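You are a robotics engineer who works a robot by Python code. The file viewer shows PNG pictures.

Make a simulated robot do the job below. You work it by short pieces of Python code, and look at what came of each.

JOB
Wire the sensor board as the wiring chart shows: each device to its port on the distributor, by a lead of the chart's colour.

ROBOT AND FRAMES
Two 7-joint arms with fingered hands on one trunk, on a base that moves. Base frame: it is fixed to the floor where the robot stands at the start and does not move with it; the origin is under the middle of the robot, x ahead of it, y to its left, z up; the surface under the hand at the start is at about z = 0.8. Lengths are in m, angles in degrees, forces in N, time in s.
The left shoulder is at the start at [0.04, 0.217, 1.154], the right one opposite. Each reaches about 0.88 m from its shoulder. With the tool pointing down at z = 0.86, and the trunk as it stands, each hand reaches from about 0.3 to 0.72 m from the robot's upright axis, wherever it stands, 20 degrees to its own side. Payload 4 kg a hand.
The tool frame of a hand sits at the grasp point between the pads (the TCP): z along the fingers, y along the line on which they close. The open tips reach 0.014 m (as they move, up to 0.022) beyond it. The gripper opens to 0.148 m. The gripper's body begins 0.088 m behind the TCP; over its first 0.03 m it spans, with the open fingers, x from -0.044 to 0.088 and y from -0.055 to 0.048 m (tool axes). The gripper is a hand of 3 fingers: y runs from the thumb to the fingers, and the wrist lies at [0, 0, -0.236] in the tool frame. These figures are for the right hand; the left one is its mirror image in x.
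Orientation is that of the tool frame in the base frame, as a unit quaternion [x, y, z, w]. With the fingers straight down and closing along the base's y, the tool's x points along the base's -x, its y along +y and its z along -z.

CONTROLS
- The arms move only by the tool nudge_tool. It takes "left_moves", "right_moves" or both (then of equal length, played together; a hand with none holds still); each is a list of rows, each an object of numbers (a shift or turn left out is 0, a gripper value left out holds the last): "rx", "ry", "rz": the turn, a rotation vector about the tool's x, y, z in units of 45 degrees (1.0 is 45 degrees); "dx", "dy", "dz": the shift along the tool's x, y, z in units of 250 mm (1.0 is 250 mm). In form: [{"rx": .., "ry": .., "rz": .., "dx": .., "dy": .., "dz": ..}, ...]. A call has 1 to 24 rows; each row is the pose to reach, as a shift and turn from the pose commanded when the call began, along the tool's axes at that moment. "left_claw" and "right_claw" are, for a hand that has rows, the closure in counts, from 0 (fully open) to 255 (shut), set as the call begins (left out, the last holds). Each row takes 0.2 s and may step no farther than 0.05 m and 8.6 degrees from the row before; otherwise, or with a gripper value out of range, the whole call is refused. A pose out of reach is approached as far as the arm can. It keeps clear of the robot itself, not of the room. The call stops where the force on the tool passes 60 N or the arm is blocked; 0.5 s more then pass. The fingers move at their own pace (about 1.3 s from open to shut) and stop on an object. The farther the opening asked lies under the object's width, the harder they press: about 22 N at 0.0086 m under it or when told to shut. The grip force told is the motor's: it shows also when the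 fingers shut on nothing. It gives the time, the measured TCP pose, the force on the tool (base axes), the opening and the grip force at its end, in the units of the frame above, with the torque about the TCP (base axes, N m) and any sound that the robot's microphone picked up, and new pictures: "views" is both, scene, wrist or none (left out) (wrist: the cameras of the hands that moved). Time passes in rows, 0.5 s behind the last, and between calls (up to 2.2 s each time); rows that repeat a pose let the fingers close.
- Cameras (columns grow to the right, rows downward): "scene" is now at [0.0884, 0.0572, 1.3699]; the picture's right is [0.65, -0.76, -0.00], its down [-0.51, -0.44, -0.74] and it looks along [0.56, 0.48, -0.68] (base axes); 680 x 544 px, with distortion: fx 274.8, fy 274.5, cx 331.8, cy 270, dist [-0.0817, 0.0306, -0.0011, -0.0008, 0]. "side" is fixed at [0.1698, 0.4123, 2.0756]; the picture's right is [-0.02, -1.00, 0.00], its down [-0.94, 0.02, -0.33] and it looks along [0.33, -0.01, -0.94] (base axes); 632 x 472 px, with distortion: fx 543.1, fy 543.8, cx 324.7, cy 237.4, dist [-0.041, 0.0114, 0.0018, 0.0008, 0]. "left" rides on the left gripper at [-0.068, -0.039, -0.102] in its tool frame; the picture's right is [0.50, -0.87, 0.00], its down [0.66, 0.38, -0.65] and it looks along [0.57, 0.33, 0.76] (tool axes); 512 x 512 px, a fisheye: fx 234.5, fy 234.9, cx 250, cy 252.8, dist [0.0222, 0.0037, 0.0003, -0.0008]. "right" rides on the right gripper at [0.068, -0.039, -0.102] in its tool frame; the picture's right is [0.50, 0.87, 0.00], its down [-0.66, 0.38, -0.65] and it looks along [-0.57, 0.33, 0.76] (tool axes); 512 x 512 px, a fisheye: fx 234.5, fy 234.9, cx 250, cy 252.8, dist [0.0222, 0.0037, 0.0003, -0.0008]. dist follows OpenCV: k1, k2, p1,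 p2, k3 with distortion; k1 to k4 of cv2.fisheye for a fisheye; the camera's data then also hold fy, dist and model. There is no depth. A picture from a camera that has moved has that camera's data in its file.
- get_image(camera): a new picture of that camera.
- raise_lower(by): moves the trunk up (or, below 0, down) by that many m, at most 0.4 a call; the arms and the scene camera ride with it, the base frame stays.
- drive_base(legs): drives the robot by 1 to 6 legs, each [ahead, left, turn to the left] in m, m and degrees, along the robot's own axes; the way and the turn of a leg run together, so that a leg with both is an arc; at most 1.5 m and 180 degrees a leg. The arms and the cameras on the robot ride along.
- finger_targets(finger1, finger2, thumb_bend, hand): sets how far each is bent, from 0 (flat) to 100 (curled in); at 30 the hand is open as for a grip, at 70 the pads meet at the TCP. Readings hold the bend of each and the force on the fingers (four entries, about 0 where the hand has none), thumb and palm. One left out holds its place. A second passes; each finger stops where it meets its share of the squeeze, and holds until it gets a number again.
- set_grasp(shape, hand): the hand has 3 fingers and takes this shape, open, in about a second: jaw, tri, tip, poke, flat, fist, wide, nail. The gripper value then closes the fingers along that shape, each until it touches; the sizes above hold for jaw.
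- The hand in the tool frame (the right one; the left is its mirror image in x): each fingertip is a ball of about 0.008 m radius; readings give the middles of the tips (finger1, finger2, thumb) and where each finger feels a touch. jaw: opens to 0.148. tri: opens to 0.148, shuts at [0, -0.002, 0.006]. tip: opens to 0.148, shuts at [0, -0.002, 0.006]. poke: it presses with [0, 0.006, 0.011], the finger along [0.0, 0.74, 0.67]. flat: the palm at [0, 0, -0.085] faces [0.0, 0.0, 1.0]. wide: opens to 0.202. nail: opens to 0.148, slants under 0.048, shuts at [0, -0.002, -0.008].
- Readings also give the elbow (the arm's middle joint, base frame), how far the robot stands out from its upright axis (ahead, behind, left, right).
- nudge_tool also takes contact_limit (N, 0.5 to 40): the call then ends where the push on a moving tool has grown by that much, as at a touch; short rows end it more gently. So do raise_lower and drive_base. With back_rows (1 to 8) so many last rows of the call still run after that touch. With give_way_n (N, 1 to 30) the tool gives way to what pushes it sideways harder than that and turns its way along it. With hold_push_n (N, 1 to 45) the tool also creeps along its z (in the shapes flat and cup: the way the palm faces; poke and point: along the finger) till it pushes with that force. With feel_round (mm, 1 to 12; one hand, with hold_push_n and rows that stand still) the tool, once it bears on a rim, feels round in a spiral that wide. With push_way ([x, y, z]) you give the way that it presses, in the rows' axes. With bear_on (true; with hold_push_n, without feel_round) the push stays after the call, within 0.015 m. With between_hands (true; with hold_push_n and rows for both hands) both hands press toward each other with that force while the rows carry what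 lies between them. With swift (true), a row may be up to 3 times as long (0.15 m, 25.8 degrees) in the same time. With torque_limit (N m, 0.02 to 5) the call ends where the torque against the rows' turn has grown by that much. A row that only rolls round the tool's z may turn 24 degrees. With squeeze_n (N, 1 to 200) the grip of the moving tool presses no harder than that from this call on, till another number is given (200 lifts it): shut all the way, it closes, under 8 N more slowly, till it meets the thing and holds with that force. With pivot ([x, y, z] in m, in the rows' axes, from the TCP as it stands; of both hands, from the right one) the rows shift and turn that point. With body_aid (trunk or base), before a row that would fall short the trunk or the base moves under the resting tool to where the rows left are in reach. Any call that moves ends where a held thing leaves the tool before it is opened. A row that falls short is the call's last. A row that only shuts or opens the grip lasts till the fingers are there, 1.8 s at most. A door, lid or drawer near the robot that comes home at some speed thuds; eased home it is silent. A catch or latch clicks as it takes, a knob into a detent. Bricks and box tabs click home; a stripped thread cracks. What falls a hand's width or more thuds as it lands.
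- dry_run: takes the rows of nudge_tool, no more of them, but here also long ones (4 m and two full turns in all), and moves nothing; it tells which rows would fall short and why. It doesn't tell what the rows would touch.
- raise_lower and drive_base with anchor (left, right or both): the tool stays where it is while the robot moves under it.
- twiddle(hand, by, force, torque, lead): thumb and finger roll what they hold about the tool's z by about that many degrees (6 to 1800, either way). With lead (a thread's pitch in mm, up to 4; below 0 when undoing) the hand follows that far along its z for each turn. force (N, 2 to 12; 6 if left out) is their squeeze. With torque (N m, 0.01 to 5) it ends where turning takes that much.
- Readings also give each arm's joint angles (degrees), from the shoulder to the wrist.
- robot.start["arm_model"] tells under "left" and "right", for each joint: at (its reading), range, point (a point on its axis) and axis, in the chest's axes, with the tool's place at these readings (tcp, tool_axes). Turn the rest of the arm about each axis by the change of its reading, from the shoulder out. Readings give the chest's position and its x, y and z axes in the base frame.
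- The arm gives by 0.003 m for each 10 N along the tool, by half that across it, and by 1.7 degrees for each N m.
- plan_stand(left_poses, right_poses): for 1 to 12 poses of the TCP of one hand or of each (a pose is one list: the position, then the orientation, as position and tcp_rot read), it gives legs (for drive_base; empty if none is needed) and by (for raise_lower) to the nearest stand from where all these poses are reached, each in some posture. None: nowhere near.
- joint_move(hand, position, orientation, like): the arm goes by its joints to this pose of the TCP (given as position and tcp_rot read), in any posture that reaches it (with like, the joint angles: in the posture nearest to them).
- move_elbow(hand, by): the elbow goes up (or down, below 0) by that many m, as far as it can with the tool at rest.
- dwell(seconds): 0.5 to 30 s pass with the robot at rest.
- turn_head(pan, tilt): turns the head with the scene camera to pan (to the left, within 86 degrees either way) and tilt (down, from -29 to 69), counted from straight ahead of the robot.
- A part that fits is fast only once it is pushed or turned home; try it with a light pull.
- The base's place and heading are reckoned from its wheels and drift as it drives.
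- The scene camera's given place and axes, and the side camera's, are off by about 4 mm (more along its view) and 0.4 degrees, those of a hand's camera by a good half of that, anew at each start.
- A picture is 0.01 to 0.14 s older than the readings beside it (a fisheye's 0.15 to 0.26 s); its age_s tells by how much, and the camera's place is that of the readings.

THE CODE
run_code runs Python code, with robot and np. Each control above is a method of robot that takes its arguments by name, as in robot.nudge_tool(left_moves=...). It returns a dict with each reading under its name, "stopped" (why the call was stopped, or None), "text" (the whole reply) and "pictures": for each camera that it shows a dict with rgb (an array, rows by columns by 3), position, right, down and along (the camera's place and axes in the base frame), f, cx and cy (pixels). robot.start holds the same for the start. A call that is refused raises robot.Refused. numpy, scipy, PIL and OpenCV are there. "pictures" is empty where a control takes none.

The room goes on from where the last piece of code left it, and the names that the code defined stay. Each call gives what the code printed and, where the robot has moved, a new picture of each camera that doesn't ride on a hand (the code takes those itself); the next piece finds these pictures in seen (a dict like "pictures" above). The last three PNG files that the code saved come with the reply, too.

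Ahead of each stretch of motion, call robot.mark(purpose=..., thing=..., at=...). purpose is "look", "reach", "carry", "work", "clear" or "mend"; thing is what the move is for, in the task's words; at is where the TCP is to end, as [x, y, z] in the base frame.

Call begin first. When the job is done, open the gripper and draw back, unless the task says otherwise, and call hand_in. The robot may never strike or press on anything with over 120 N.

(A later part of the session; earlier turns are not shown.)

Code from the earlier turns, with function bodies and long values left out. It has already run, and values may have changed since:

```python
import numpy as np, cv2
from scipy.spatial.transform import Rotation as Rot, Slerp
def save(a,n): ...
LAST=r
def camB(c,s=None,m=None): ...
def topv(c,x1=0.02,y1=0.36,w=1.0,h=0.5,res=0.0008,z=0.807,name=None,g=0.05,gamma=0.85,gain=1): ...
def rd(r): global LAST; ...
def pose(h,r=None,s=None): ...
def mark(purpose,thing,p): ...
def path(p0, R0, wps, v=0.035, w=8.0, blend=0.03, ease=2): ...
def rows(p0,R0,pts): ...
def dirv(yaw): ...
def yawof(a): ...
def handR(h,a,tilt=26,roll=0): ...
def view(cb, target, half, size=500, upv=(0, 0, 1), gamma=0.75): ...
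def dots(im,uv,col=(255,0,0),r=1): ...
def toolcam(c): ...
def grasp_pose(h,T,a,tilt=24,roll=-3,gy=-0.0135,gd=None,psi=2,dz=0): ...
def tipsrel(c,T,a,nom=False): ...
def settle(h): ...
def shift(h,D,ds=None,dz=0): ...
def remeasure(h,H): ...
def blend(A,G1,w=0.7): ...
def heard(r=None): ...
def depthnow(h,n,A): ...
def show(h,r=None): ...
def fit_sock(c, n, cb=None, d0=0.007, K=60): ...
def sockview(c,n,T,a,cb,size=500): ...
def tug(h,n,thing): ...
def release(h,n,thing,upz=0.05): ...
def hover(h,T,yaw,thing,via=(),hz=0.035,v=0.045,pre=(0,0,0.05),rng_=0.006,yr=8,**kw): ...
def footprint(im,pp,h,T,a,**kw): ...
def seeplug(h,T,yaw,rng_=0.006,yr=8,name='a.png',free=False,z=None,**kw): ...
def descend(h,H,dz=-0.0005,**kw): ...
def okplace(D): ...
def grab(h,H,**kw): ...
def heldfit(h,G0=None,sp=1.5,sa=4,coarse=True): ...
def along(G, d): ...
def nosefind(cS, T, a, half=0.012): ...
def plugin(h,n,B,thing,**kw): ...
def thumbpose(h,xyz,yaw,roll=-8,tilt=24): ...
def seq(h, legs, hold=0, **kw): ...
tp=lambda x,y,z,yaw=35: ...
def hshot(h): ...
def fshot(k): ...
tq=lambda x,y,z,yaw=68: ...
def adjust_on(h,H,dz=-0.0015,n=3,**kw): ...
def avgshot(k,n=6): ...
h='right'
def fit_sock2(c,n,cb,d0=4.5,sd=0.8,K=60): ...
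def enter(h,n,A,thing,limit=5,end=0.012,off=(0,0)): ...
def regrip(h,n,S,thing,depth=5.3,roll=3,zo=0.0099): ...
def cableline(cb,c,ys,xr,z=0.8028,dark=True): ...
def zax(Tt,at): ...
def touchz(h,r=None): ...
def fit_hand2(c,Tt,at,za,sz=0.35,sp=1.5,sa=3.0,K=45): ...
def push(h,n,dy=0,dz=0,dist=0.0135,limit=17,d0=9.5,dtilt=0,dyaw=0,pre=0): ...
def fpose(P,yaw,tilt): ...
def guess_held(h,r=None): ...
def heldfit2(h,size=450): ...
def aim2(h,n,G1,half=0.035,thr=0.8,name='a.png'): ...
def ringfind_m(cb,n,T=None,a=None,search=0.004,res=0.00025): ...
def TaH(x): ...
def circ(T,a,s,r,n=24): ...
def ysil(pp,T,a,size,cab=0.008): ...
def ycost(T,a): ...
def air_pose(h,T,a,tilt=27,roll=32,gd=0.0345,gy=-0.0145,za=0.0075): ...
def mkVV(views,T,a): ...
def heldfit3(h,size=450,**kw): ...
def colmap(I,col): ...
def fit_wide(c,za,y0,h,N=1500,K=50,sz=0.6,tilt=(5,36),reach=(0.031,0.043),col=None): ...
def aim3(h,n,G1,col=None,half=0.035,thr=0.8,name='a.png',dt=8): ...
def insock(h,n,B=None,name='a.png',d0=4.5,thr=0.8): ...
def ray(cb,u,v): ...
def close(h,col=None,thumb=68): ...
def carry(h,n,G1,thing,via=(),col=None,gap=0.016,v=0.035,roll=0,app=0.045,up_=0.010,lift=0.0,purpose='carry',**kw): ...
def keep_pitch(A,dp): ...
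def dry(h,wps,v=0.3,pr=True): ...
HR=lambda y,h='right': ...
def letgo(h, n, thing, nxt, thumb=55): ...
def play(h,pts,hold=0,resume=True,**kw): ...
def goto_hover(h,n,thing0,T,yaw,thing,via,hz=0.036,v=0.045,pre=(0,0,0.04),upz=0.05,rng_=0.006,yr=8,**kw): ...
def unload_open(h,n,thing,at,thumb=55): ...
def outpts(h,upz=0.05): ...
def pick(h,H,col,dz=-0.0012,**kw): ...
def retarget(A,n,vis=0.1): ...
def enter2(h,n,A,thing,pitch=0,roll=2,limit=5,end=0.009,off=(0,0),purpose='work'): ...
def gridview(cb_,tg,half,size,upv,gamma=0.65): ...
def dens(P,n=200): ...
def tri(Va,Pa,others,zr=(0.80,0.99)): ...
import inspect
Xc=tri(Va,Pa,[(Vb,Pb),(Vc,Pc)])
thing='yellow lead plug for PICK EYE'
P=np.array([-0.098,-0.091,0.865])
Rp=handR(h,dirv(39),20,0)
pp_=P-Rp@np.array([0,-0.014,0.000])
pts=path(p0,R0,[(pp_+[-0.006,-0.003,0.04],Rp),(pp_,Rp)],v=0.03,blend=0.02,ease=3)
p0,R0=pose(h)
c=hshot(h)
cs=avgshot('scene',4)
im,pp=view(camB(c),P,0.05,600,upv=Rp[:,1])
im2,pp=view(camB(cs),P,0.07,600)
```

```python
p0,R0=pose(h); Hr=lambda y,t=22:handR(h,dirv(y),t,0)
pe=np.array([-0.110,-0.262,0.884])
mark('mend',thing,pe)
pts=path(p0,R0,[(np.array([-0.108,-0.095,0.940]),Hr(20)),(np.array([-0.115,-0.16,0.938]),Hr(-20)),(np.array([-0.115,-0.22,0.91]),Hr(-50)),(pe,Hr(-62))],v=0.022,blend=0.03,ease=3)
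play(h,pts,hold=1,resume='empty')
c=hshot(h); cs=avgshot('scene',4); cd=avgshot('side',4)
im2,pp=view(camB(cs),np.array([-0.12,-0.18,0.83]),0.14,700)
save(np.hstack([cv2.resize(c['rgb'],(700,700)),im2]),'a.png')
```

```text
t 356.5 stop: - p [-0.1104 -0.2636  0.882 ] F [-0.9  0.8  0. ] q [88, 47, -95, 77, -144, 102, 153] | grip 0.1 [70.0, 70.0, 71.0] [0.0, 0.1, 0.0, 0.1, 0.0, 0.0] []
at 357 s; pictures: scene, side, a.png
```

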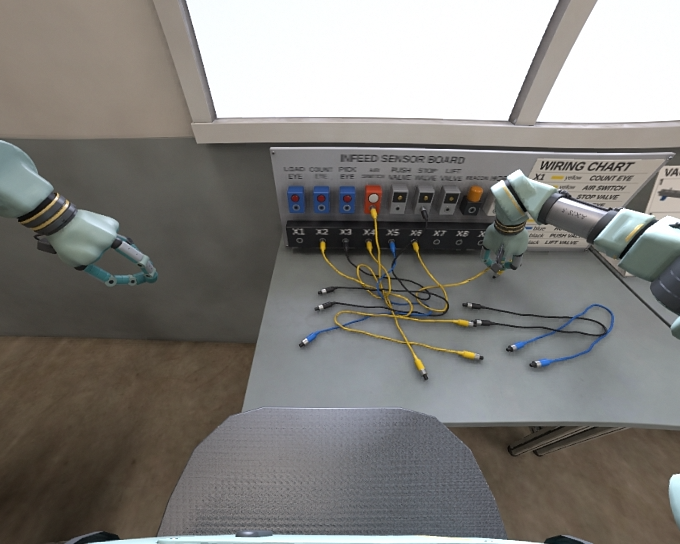

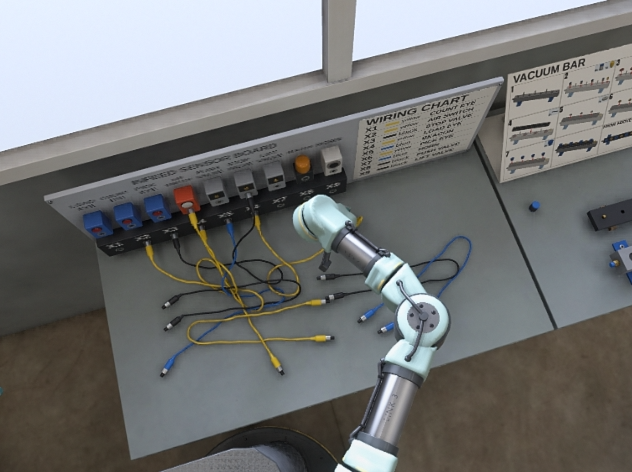

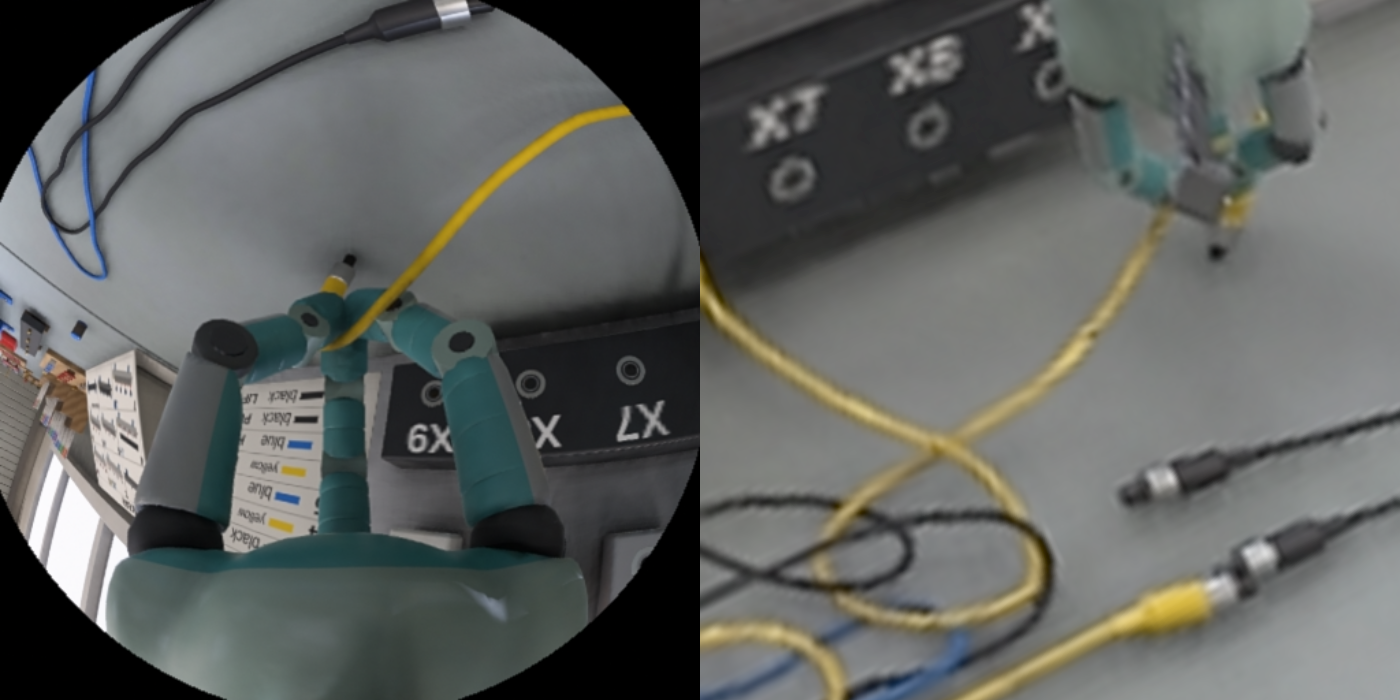

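```python
tg=np.array([-0.108,-0.275,0.85])
Va=gridview(camB(c),tg,0.045,500,(1,0,0)); Vb=gridview(camB(cs),tg,0.045,500,(0,0,1)); Vc=gridview(camB(cd),tg,0.045,500,(1,0,0))
save(np.hstack([Va[0],Vb[0],Vc[0]]),'a.png')
save(topv(cd,0.0,0.12,0.42,0.30,0.0005,g=0.02),'b.png')
```

```text
at 357 s; pictures: a.png, b.png
```

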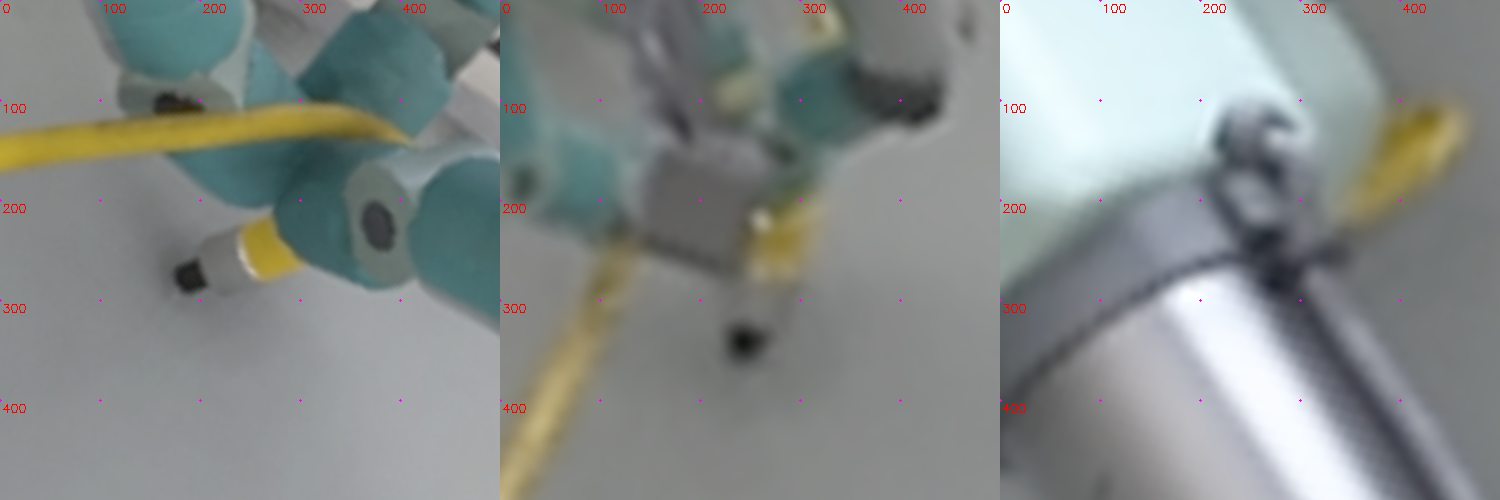

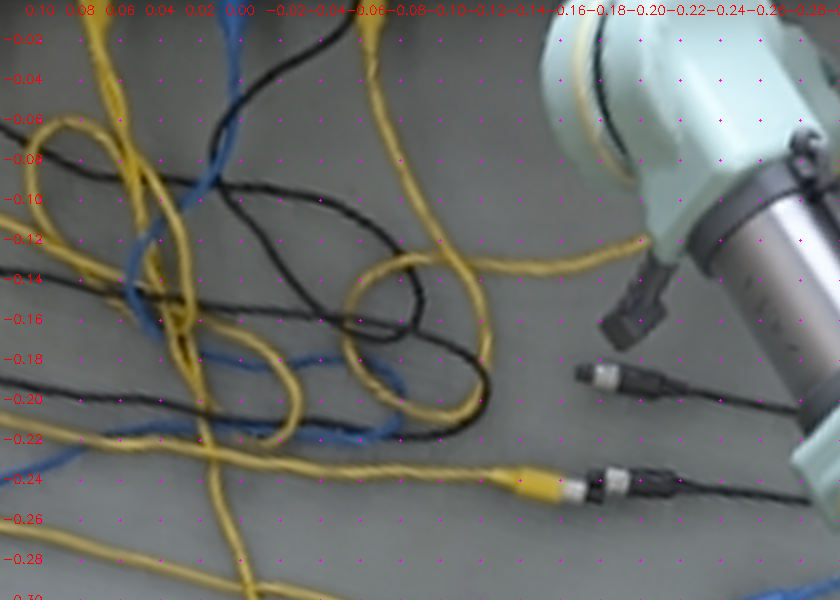

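```python
tri(Va,[(178,278),(245,252)],[(Vb,[(240,360),(243,348),(275,275),(295,210)])]);
def ray2(Va,a,Vb,b):
    o1,d1=Va[2](*a); o2,d2=Vb[2](*b); t=np.linalg.lstsq(np.c_[d1,-d2],o2-o1,rcond=None)[0]; return (o1+t[0]*d1+o2+t[1]*d2)/2, np.linalg.norm(o1+t[0]*d1-o2-t[1]*d2)
print(ray2(Va,(180,277),Vb,(243,348)),ray2(Va,(262,248),Vb,(275,268)),ray2(Vb,(280,250),Vc,(385,185)),toolcam(c)[0])
```

```text
[-0.0833 -0.2926  0.8002] [4.1]
[-0.0671 -0.3136  0.8001] [9.9]
(array([-0.0905, -0.2873,  0.8101]), np.float64(0.001529241503202884)) (array([-0.0453, -0.3362,  0.7788]), np.float64(0.0014566999693080018)) (array([-0.0837, -0.3043,  0.821 ]), np.float64(0.0013245234896160835)) [-0.111  -0.2638  0.8825]
at 357 s; pictures: none, as the robot has not moved
```

```python
p0,R0=pose(h); u=-dirv(-64); Re=handR(h,dirv(-64),22,0); rv=Rot.from_matrix(R0.T@Re).as_rotvec(); pts=[]
prof=[(0.002,0.875),(0.007,0.867),(0.015,0.860),(0.027,0.853),(0.039,0.843),(0.049,0.831),(0.055,0.822),(0.056,0.819)]
for f,(s_,z_) in zip(np.linspace(0.15,1,len(prof)),prof):
    pts.append((np.r_[(p0+u*s_)[:2],z_],R0@Rot.from_rotvec(f*rv).as_matrix()))
mark('mend',thing,pts[-1][0]); play(h,pts,hold=1,resume='empty')
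rd(robot.finger_targets(finger1=70,finger2=70,thumb_bend=55,hand=h)); show(h)
c=hshot(h); cd=avgshot('side',5)
save(np.hstack([cv2.resize(c['rgb'],(650,650)),topv(cd,0.0,-0.10,0.28,0.26,0.0004,g=0.02)[:650]]),'a.png')
```

```text
t 358.7 stop: - p [-0.1344 -0.2129  0.8175] F [ 0.7 -0.2  0.2] q [80, 44, -94, 84, -148, 102, 166] | grip 0.0 [70.0, 70.0, 71.0] [0.0, 0.0, 0.1, 0.0, 0.0, 0.0] []
t 360.0 stop: - p [-0.1342 -0.213   0.8176] F [-0.4 -0.1 -0.1] q [80, 44, -94, 84, -148, 102, 166] | grip 0.0 [70.0, 70.0, 55.0] [0.0, 0.1, 0.0, 0.0, 0.0, 0.0] []
at 360 s; pictures: scene, side, a.png
```

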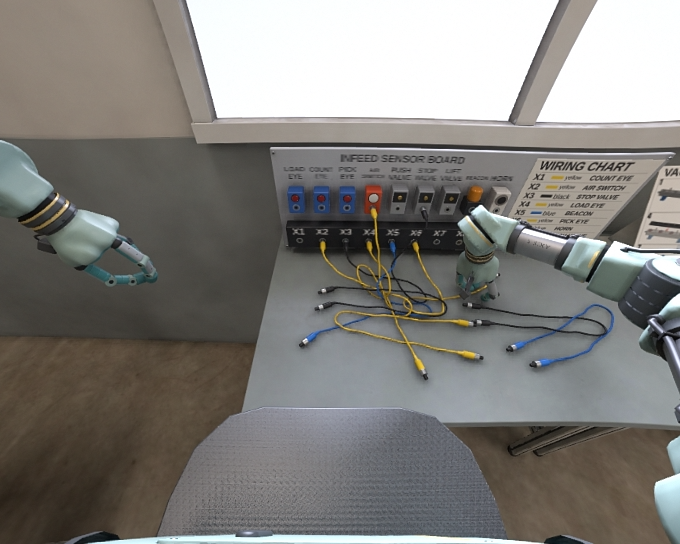

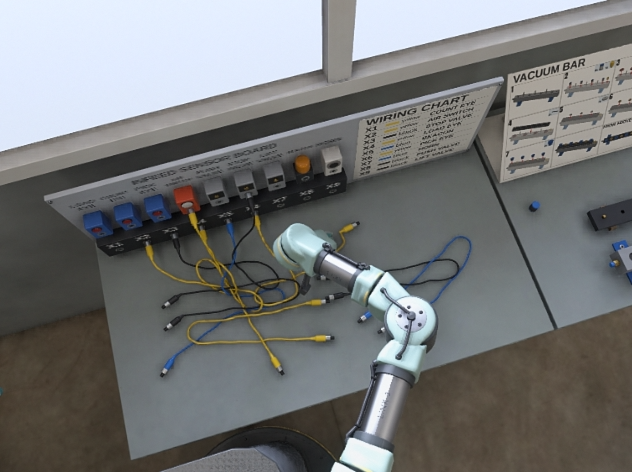

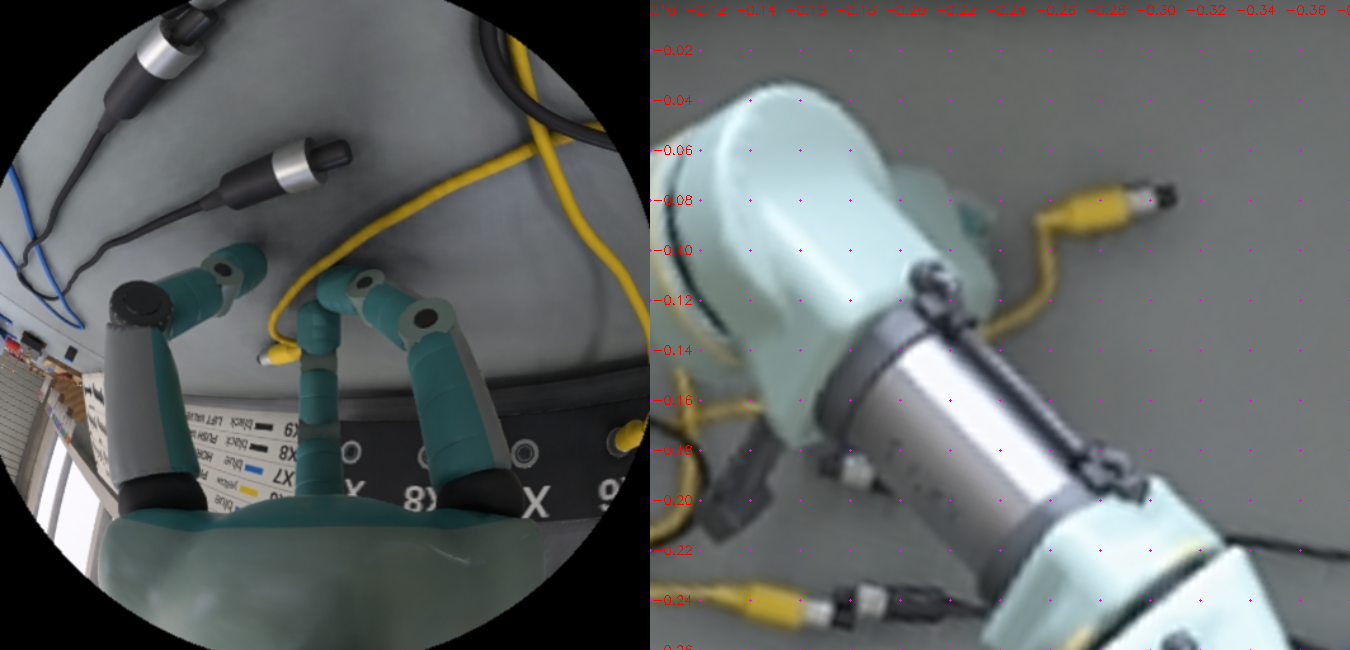

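```python
T=np.array([-0.078,-0.309,0.807]); yaw=-80; KW=dict(psi=-4,gd=0.0345,gy=-0.0125)
pg,R=grasp_pose(h,T,dirv(yaw),**KW); ph=pg+[0,0,0.036]; p0,R0=pose(h); print(yawof(-R[:,0]))
mark('reach',thing,pg)
pts=path(p0,R0,[(p0+R0[:,1]*0.008+[0,0,0.006],R0),(p0+R0[:,1]*0.012+[0,0,0.026],R0),(ph,R)],v=0.022,blend=0.008,ease=2)
play(h,pts,hold=1,resume='empty')
H=seeplug(h,T,yaw,0.008,10,**KW)
```

```text
-75.99999999999999
t 361.9 stop: - p [-0.0742 -0.2703  0.8559] F [-0.4  0.1 -0.6] q [84, 36, -93, 55, -146, 102, 157] | grip 0.0 [70.0, 70.0, 55.0] [0.0, 0.0, 0.0, 0.0, 0.1, 0.0] []
plug [-0.0772 -0.3129  0.8071] yaw -79.7 pitch 0.0 s 2.87 ['X8']
at 362 s; pictures: scene, side, a.png
```

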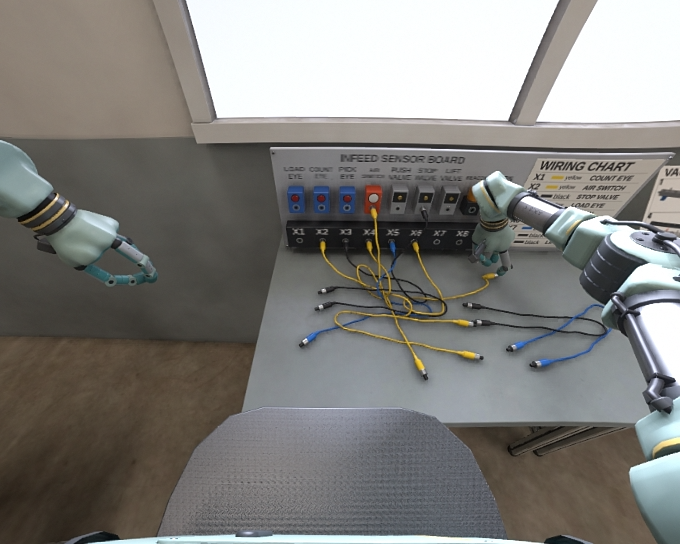

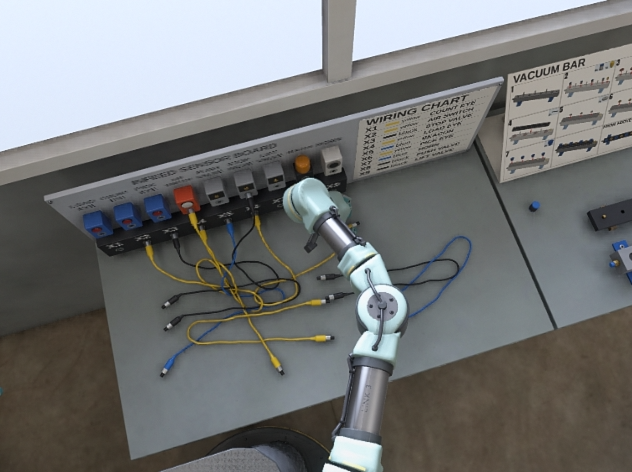

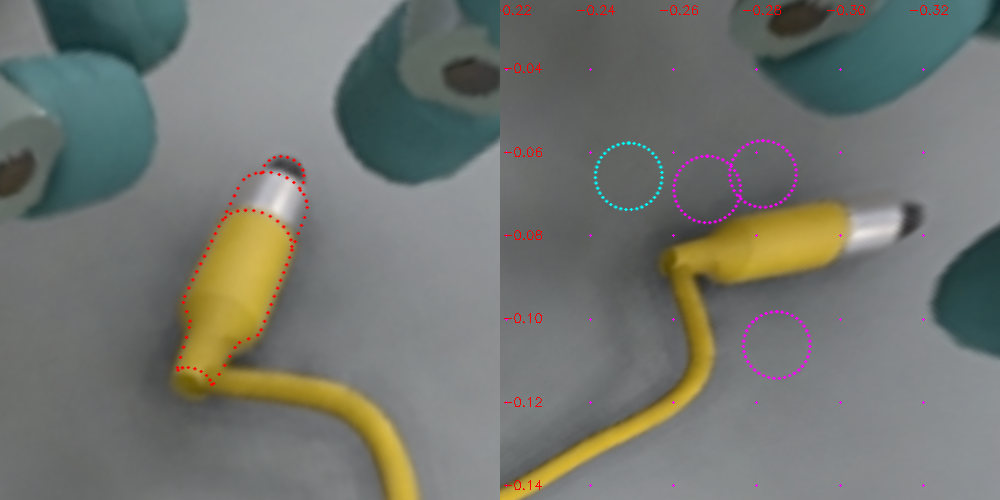

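```python
KW=dict(psi=3,gd=0.0345,gy=-0.012)
pg,R=grasp_pose(h,H['T'],H['a'],**KW); dry(h,[(pg,R)])
D=descend(h,H,dz=-0.0015,**KW); save(D['im'],'a.png'); print(LAST[h+'_fingertips'],LAST.get(h+'_touch'))
```

```text
1 every row is in reach
t 363.7 stop: - p [-0.0712 -0.2749  0.8138] F [ 1.1 -0.3  3.4] q [80, 31, -92, 45, -146, 98, 161] | grip 1.8 [71.0, 69.0, 55.0] [2.3, 0.1, 0.1, 0.0, 0.9, 0.0] []
plug [-0.0776 -0.3106  0.8083] yaw -78.9 s 2.48, axial vs hover -2.4 tips s,l,u [[39.6, 19.0, -0.5], [25.7, 18.4, 5.7], [35.1, -21.7, 2.5]]
[[0.0063, 0.0034, 0.0051], [-0.0082, 0.0037, 0.0065], [-0.0002, -0.036, 0.0066]] [[0.0063, -0.0009, 0.0134], None, [0.0051, -0.0385, 0.0143]]
at 364 s; pictures: scene, side, a.png
```

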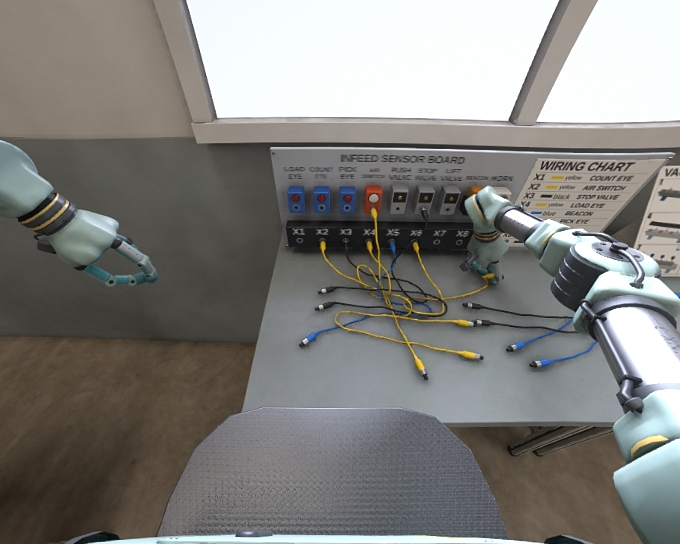

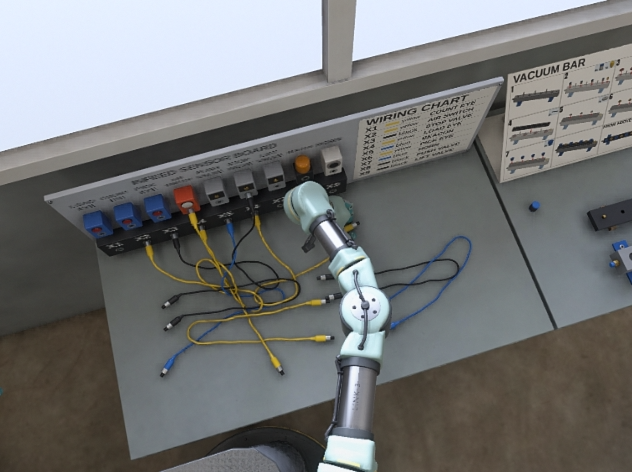

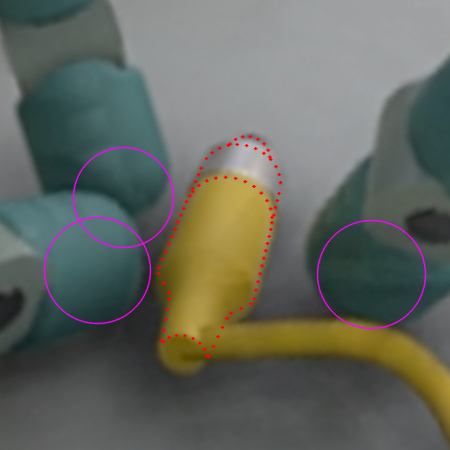

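```python
def snug(h,D,l=15.4,s=41.8,dz=0.0):
    t=tipsrel(D['c'],D['T'],D['a'],True); p0,R0=pose(h); a=D['a']; y=R0[:,1]*[1,1,0]; y/=np.linalg.norm(y)
    g=min(abs(t[0][1])-l,abs(t[1][1])-(l-1.3)); d=-y*g*0.001-a*(s-t[0][0])*0.001; print('shift',np.round(d*1000,1))
    rd(robot.nudge_tool(**{h+'_moves':rows(p0,R0,[(p0+0.5*d+[0,0,0.002],R0),(p0+d+[0,0,0.002],R0),(p0+d+[0,0,dz],R0)])})); show(h)
    return remeasure(h,D)
D2=snug(h,D); save(D2['im'],'a.png'); print(LAST[h+'_fingertips'],LAST.get(h+'_touch'))
```

```text
shift [-4.   1.7 -0. ]
t 364.5 stop: stopped in row 2 (right hand): the held thing left the tool; the commanded  p [-0.0712 -0.2746  0.8173] F [ 1.3 -0.2  3.4] q [80, 31, -92, 45, -146, 99, 161] | grip 2.2 [70.0, 69.0, 55.0] [4.1, 0.2, 0.0, 0.0, 0.0, 0.1] []
plug [-0.0765 -0.3101  0.8069] yaw -79.3 s 2.48, axial vs hover -1.7 tips s,l,u [[40.1, 18.1, 1.6], [26.2, 17.6, 7.9], [35.4, -22.5, 4.6]]
[[0.0067, 0.0015, 0.006], [-0.0082, 0.0037, 0.0065], [-0.0002, -0.036, 0.0066]] [[0.0071, -0.002, 0.0151], None, None]
at 364 s; pictures: scene, side, a.png
```

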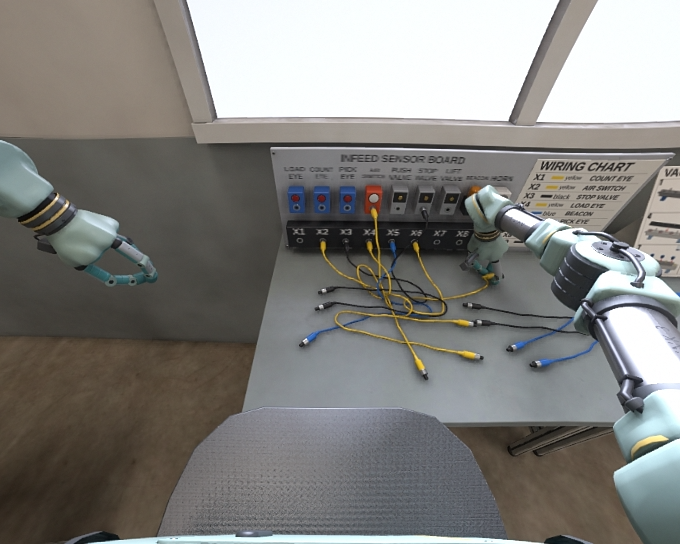

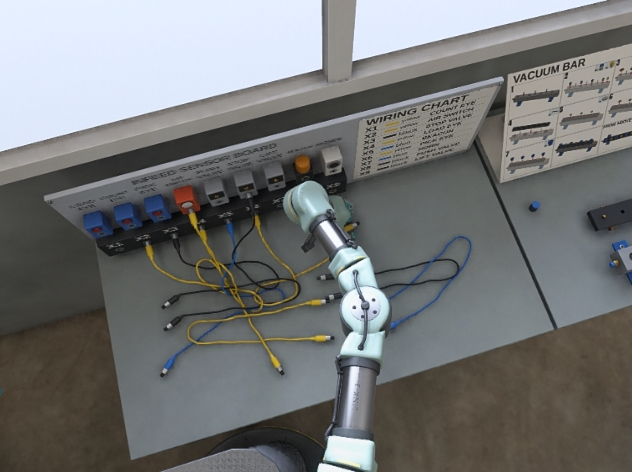

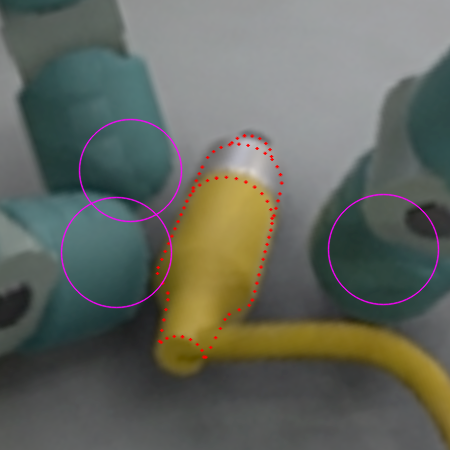

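```python
p0,R0=pose(h); a=D2['a']; y=R0[:,1]*[1,1,0]; y/=np.linalg.norm(y); d=-y*0.002-a*0.0015
rd(robot.nudge_tool(right_moves=rows(p0,R0,[(p0+0.3*d+[0,0,0.0025],R0),(p0+d+[0,0,0.002],R0),(p0+d+[0,0,-0.0003],R0)]))); show(h)
D3=remeasure(h,D2); print(LAST[h+'_fingertips'],LAST.get(h+'_touch'))
c=D3['c']; p,R=toolcam(c); im,pp=view(camB(c),p+R@[0,-0.012,0.010],0.03,600,upv=-R[:,0]); save(np.hstack([cv2.resize(D3['im'],(600,600)),im]),'a.png')
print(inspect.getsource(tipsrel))
```

```text
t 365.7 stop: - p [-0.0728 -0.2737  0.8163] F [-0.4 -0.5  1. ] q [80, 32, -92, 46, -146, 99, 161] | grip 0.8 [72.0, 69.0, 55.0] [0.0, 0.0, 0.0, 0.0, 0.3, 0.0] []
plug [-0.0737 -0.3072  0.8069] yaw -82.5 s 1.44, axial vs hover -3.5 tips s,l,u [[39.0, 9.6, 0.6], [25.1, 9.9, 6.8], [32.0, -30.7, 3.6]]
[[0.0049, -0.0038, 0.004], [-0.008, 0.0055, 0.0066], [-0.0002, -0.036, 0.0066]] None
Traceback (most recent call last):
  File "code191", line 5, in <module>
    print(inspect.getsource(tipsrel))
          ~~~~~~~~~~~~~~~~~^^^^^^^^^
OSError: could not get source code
at 366 s; pictures: scene, side, a.png
```

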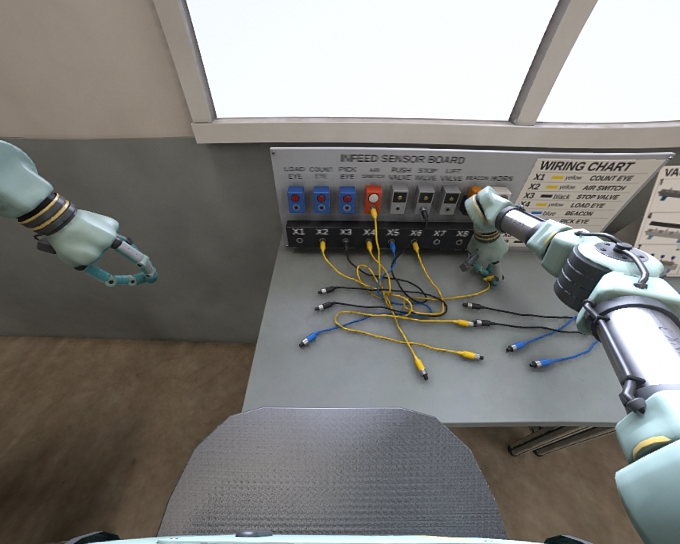

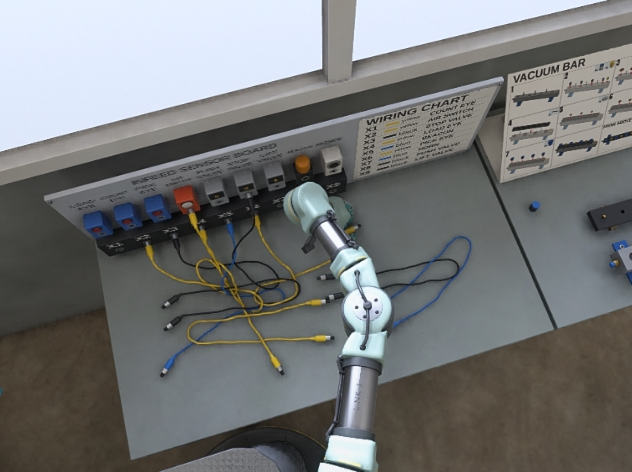

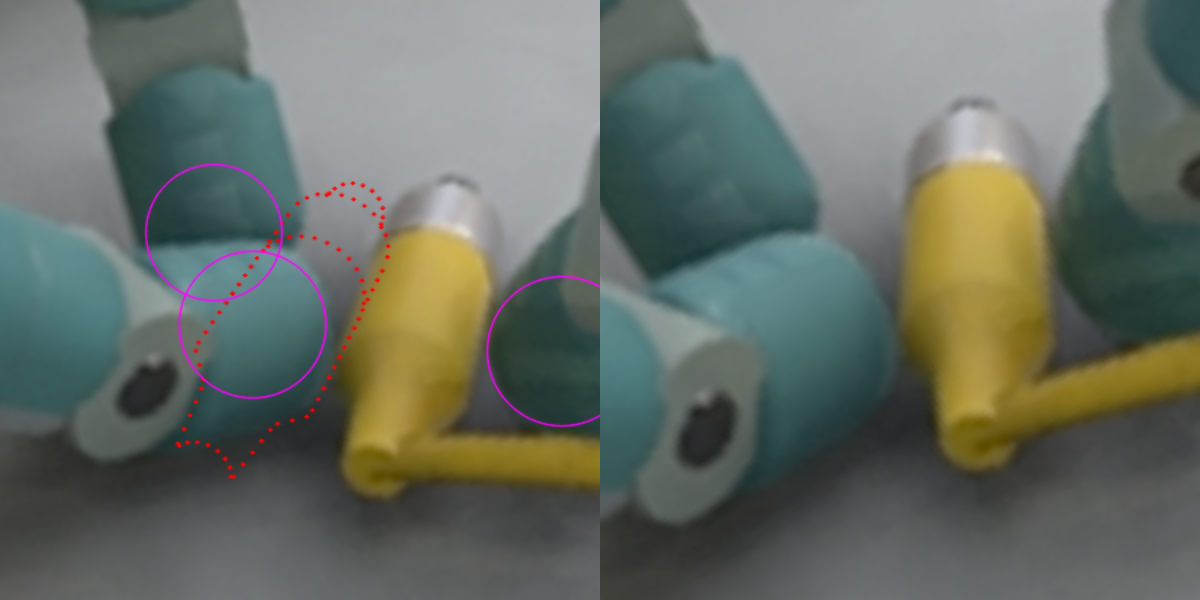

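```python
rd(robot.finger_targets(finger1=70,finger2=70,hand=h)); show(h); print(LAST[h+'_fingertips'],LAST.get(h+'_touch'))
Hh=dict(T=np.array([-0.0835,-0.310,0.807]),a=dirv(-80))
D4=remeasure(h,Hh); c=D4['c']; p,R=toolcam(c); print(p,pose(h)[0]); im,pp=view(camB(c),p+R@[0,-0.012,0.010],0.03,600,upv=-R[:,0])
an=np.linspace(0,6.28,40)
for t in LAST[h+'_fingertips']:
    X=p+R@np.array(t); d=X-camB(c)['position']; d/=np.linalg.norm(d); e1=np.cross(d,[0,0,1]); e1/=np.linalg.norm(e1); e2=np.cross(d,e1)
    dots(im,pp(X+0.008*(np.outer(np.cos(an),e1)+np.outer(np.sin(an),e2))),(255,0,255))
save(np.hstack([cv2.resize(D4['im'],(600,600)),im]),'a.png')
```

```text
t 367.4 stop: - p [-0.0722 -0.2731  0.8165] F [-0.3 -0.1  1.9] q [80, 32, -92, 46, -146, 99, 161] | grip 1.7 [70.0, 70.0, 55.0] [2.7, 0.1, 0.0, 0.0, 0.0, 0.0] []
[[0.0082, -0.0003, 0.0061], [-0.0083, 0.0039, 0.0063], [-0.0002, -0.036, 0.0066]] [[0.0103, -0.0064, 0.0137], None, None]
plug [-0.0862 -0.3104  0.8066] yaw -79.0 s 2.44, axial vs hover -0.1 tips s,l,u [[39.0, 25.0, 0.5], [25.1, 24.5, 6.7], [34.4, -15.6, 3.4]]
[-0.0728 -0.2725  0.8157] [-0.0722 -0.2731  0.8165]
at 367 s; pictures: scene, side, a.png
```

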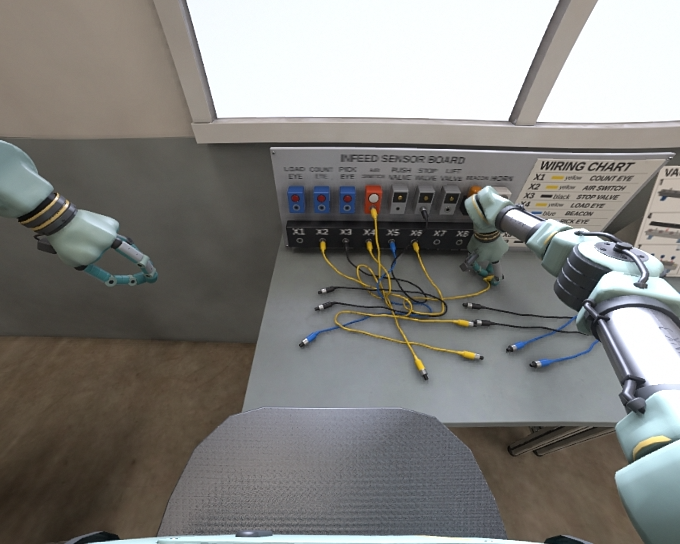

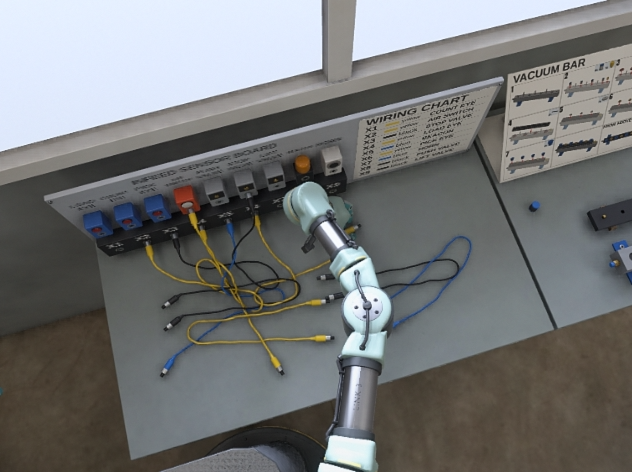

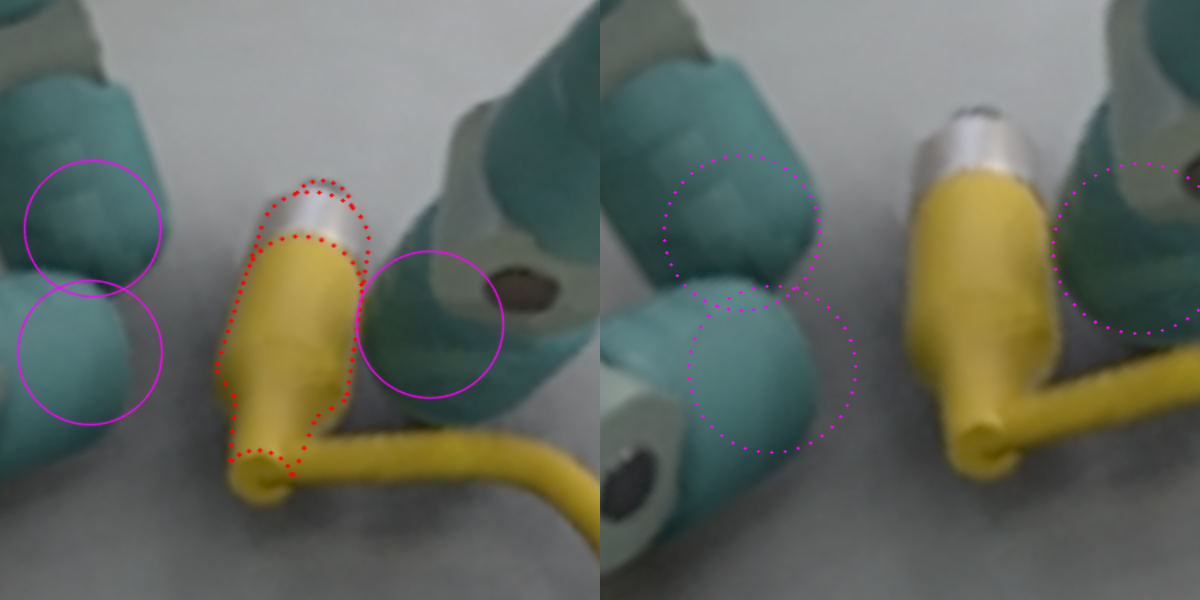

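```python
p0,R0=pose(h); a=D4['a']; y=R0[:,1]*[1,1,0]; y/=np.linalg.norm(y); d=-y*0.0092-a*0.002
rd(robot.nudge_tool(right_moves=rows(p0,R0,[(p0+0.15*d+[0,0,0.0025],R0),(p0+0.7*d+[0,0,0.0025],R0),(p0+d+[0,0,0.002],R0),(p0+d+[0,0,-0.0003],R0)]))); show(h)
def gapview(h,D):
    c=D['c']; p,R=toolcam(c); im,pp=view(camB(c),p+R@[0,-0.012,0.010],0.03,600,upv=-R[:,0]*(1 if h=='right' else -1)); return np.hstack([cv2.resize(D['im'],(600,600)),im])
D5=remeasure(h,D4); print(LAST[h+'_fingertips'],LAST.get(h+'_touch')); save(gapview(h,D5),'a.png')
```

```text
t 368.8 stop: - p [-0.0824 -0.2743  0.8162] F [0.9 0.2 0.9] q [80, 34, -92, 52, -146, 100, 163] | grip 0.6 [70.0, 69.0, 55.0] [1.6, 0.0, 0.1, 0.0, 0.0, 0.0] []
plug [-0.0867 -0.3111  0.8077] yaw -79.7 s 2.48, axial vs hover 0.5 tips s,l,u [[42.2, 15.1, 1.3], [28.4, 14.7, 7.5], [37.4, -25.5, 4.3]]
[[0.007, 0.0039, 0.0059], [-0.0083, 0.0039, 0.0063], [-0.0002, -0.036, 0.0066]] [[0.0047, -0.0003, 0.0122], None, None]
at 369 s; pictures: scene, side, a.png
```

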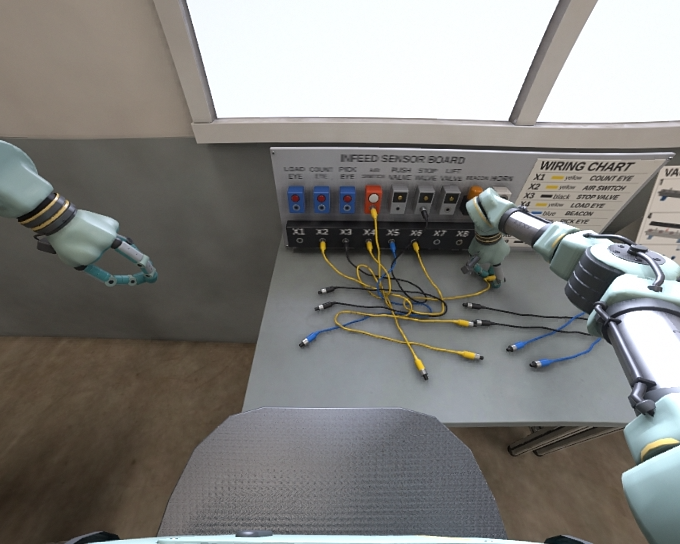

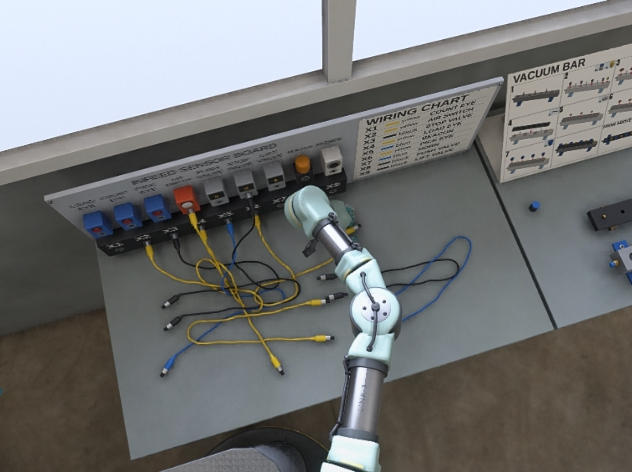

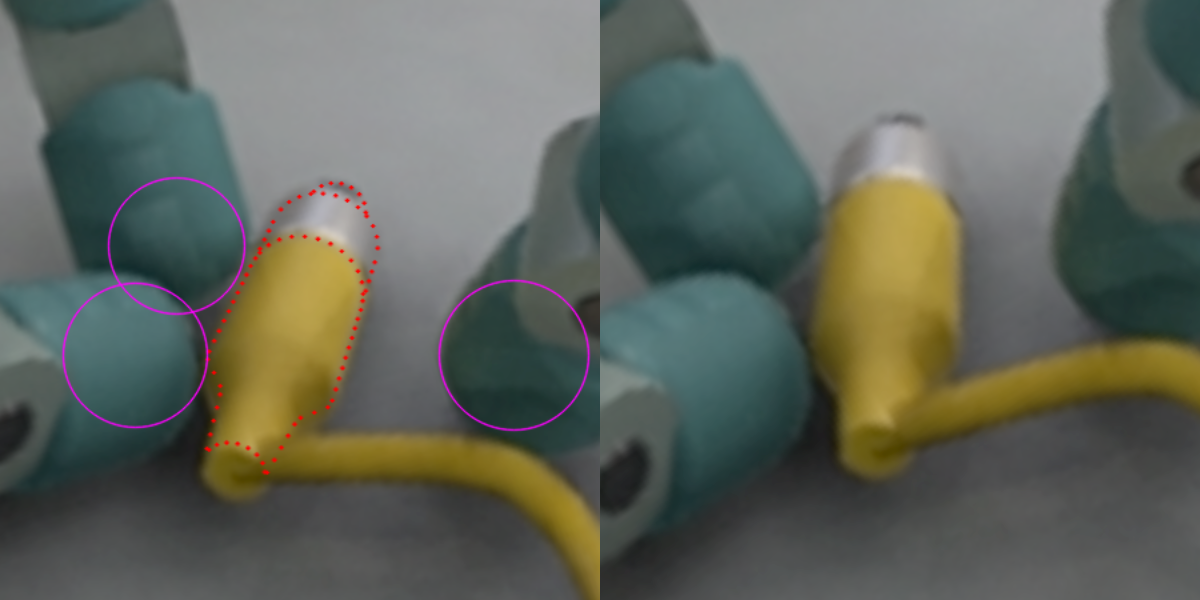

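```python
G1=close(h,'yellow'); c=G1['c']; save(gapview(h,G1),'a.png')
```

```text
t 370.2 stop: - p [-0.0825 -0.2725  0.8183] F [-0.9  0.1  3.7] q [80, 34, -92, 51, -146, 100, 163] | grip 22.8 [68.0, 68.0, 68.0] [13.6, 10.4, 0.0, 0.0, 21.1, 0.1] []
[[0.0062, 0.0103, 0.0072], [-0.0078, 0.009, 0.0067], [-0.0003, -0.0146, 0.007]] [[0.0066, 0.0048, 0.0085], [-0.0082, 0.0042, 0.0129], [0.0, -0.0099, 0.0076]]
s0,y,za,tilt,yaw [([34.9, -1.9, 11.4, 26.9, 2.1], -51.5), ([34.8, -1.9, 11.4, 26.8, 2.1], -51.5), ([34.7, -2.2, 11.3, 27.7, 1.4], -51.2)]
held [-31.1  -0.6  27.2] [-0.891  0.037  0.452] za 11.4 s 2.05 nose [-0.0771 -0.3117  0.8063] yaw -80.3 pitch -2.7 tips [[41.9, 12.4, 1.0], [29.7, 10.6, 7.8], [37.1, -12.7, 4.0]] tz 0.0097 tilt 26.9 reach 40.0
at 370 s; pictures: scene, side, a.png
```

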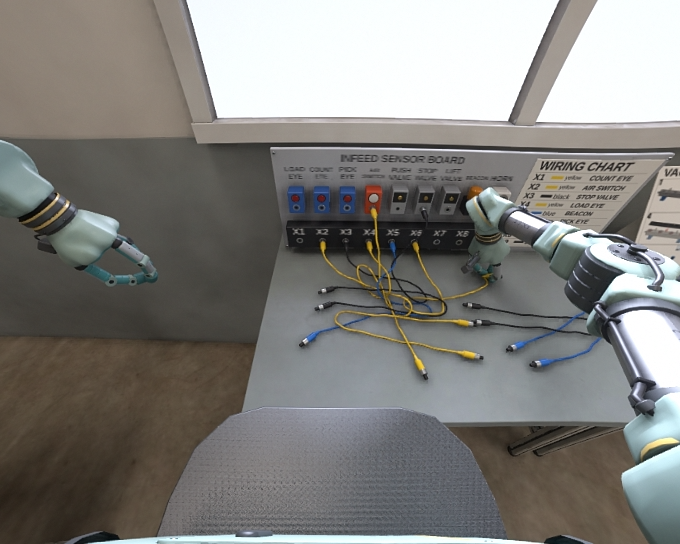

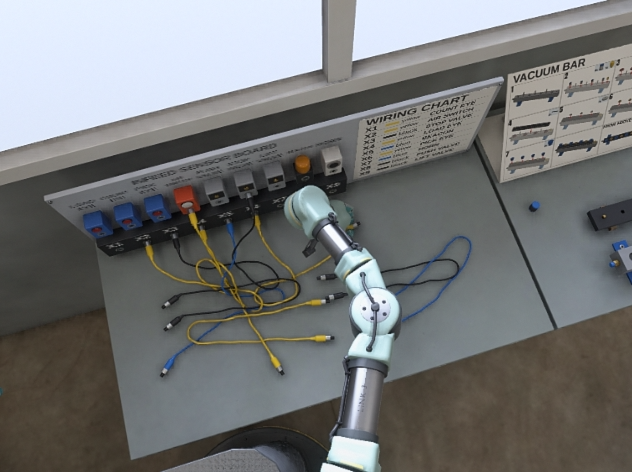

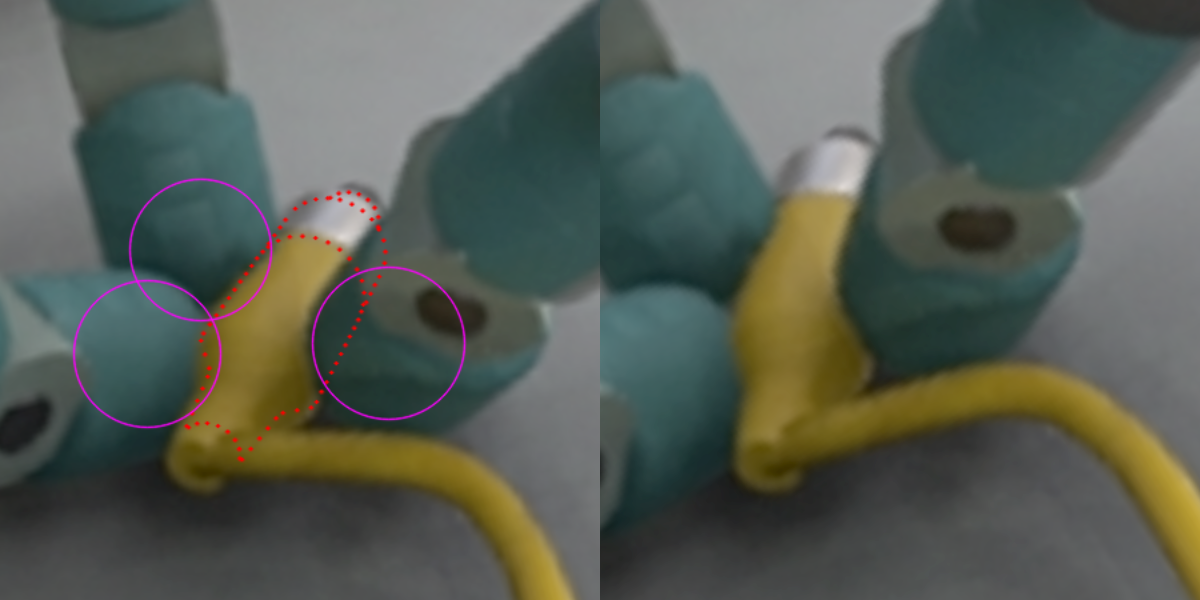

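```python
G1['at']=np.array([-0.908,0.03,0.418]); G1['at']/=np.linalg.norm(G1['at']); G1['Tt']=np.array([0,-0.002,0.0114])+G1['at']*0.0345
A=carry(h,'D3',G1,thing,via=[((-0.105,-0.23,0.87),-62),((-0.135,-0.04,0.97),-15)],col='yellow',roll=2,app=0.04,up_=0,v=0.04,blend=0.025)
```

```text
t 374.3 stop: - p [-0.0578  0.136   0.9812] F [-0.7 -0.  -0.4] q [97, 10, -92, 71, -137, 98, 124] | grip 21.7 [68.0, 68.0, 67.0] [11.1, 11.0, 0.1, 0.1, 20.8, 0.0] []
touch [[0.0056, 0.0048, 0.008], [-0.0064, 0.0037, 0.0131], [-0.0003, -0.0097, 0.0079]] [[0.0062, 0.0103, 0.0072], [-0.0081, 0.0081, 0.0066], [0.0001, -0.0136, 0.0069]]
s0,y,za,tilt,yaw [([35.2, -1.9, 11.7, 25.1, -0.3], -67.1), ([36.0, -1.9, 11.7, 26.1, 0.2], -66.8), ([36.2, -1.8, 11.7, 26.2, 0.2], -66.7)]
socks ['X1', 'X7', 'D2', 'D5'] rms 0.21 | touch z 0.0097 (at grip 0.0097) za 11.8 | fit [-31.8  -2.   26.7] [-0.905 -0.005  0.425] za 11.7 s 2.24 | at grip [-31.3  -1.   25.8] [-0.908  0.03   0.418]
  tip-socket mm [-17.6   1.3  -1.2] yaw -2.0 pitch -0.2 | true tcp [-0.0576  0.1367  0.9805] tilt if level 25.1, reach 40.2
target D3 [ 0.  -1.3  0.9] sc 0.76 vis 0.34
  rms 0.49 left [ 0.  -1.   0.4] tip-socket [-17.7   2.6  -1.5] yaw -2.0 pitch -0.3 true tcp [-0.0577  0.1381  0.9802]
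at 375 s; pictures: scene, side, a.png
```

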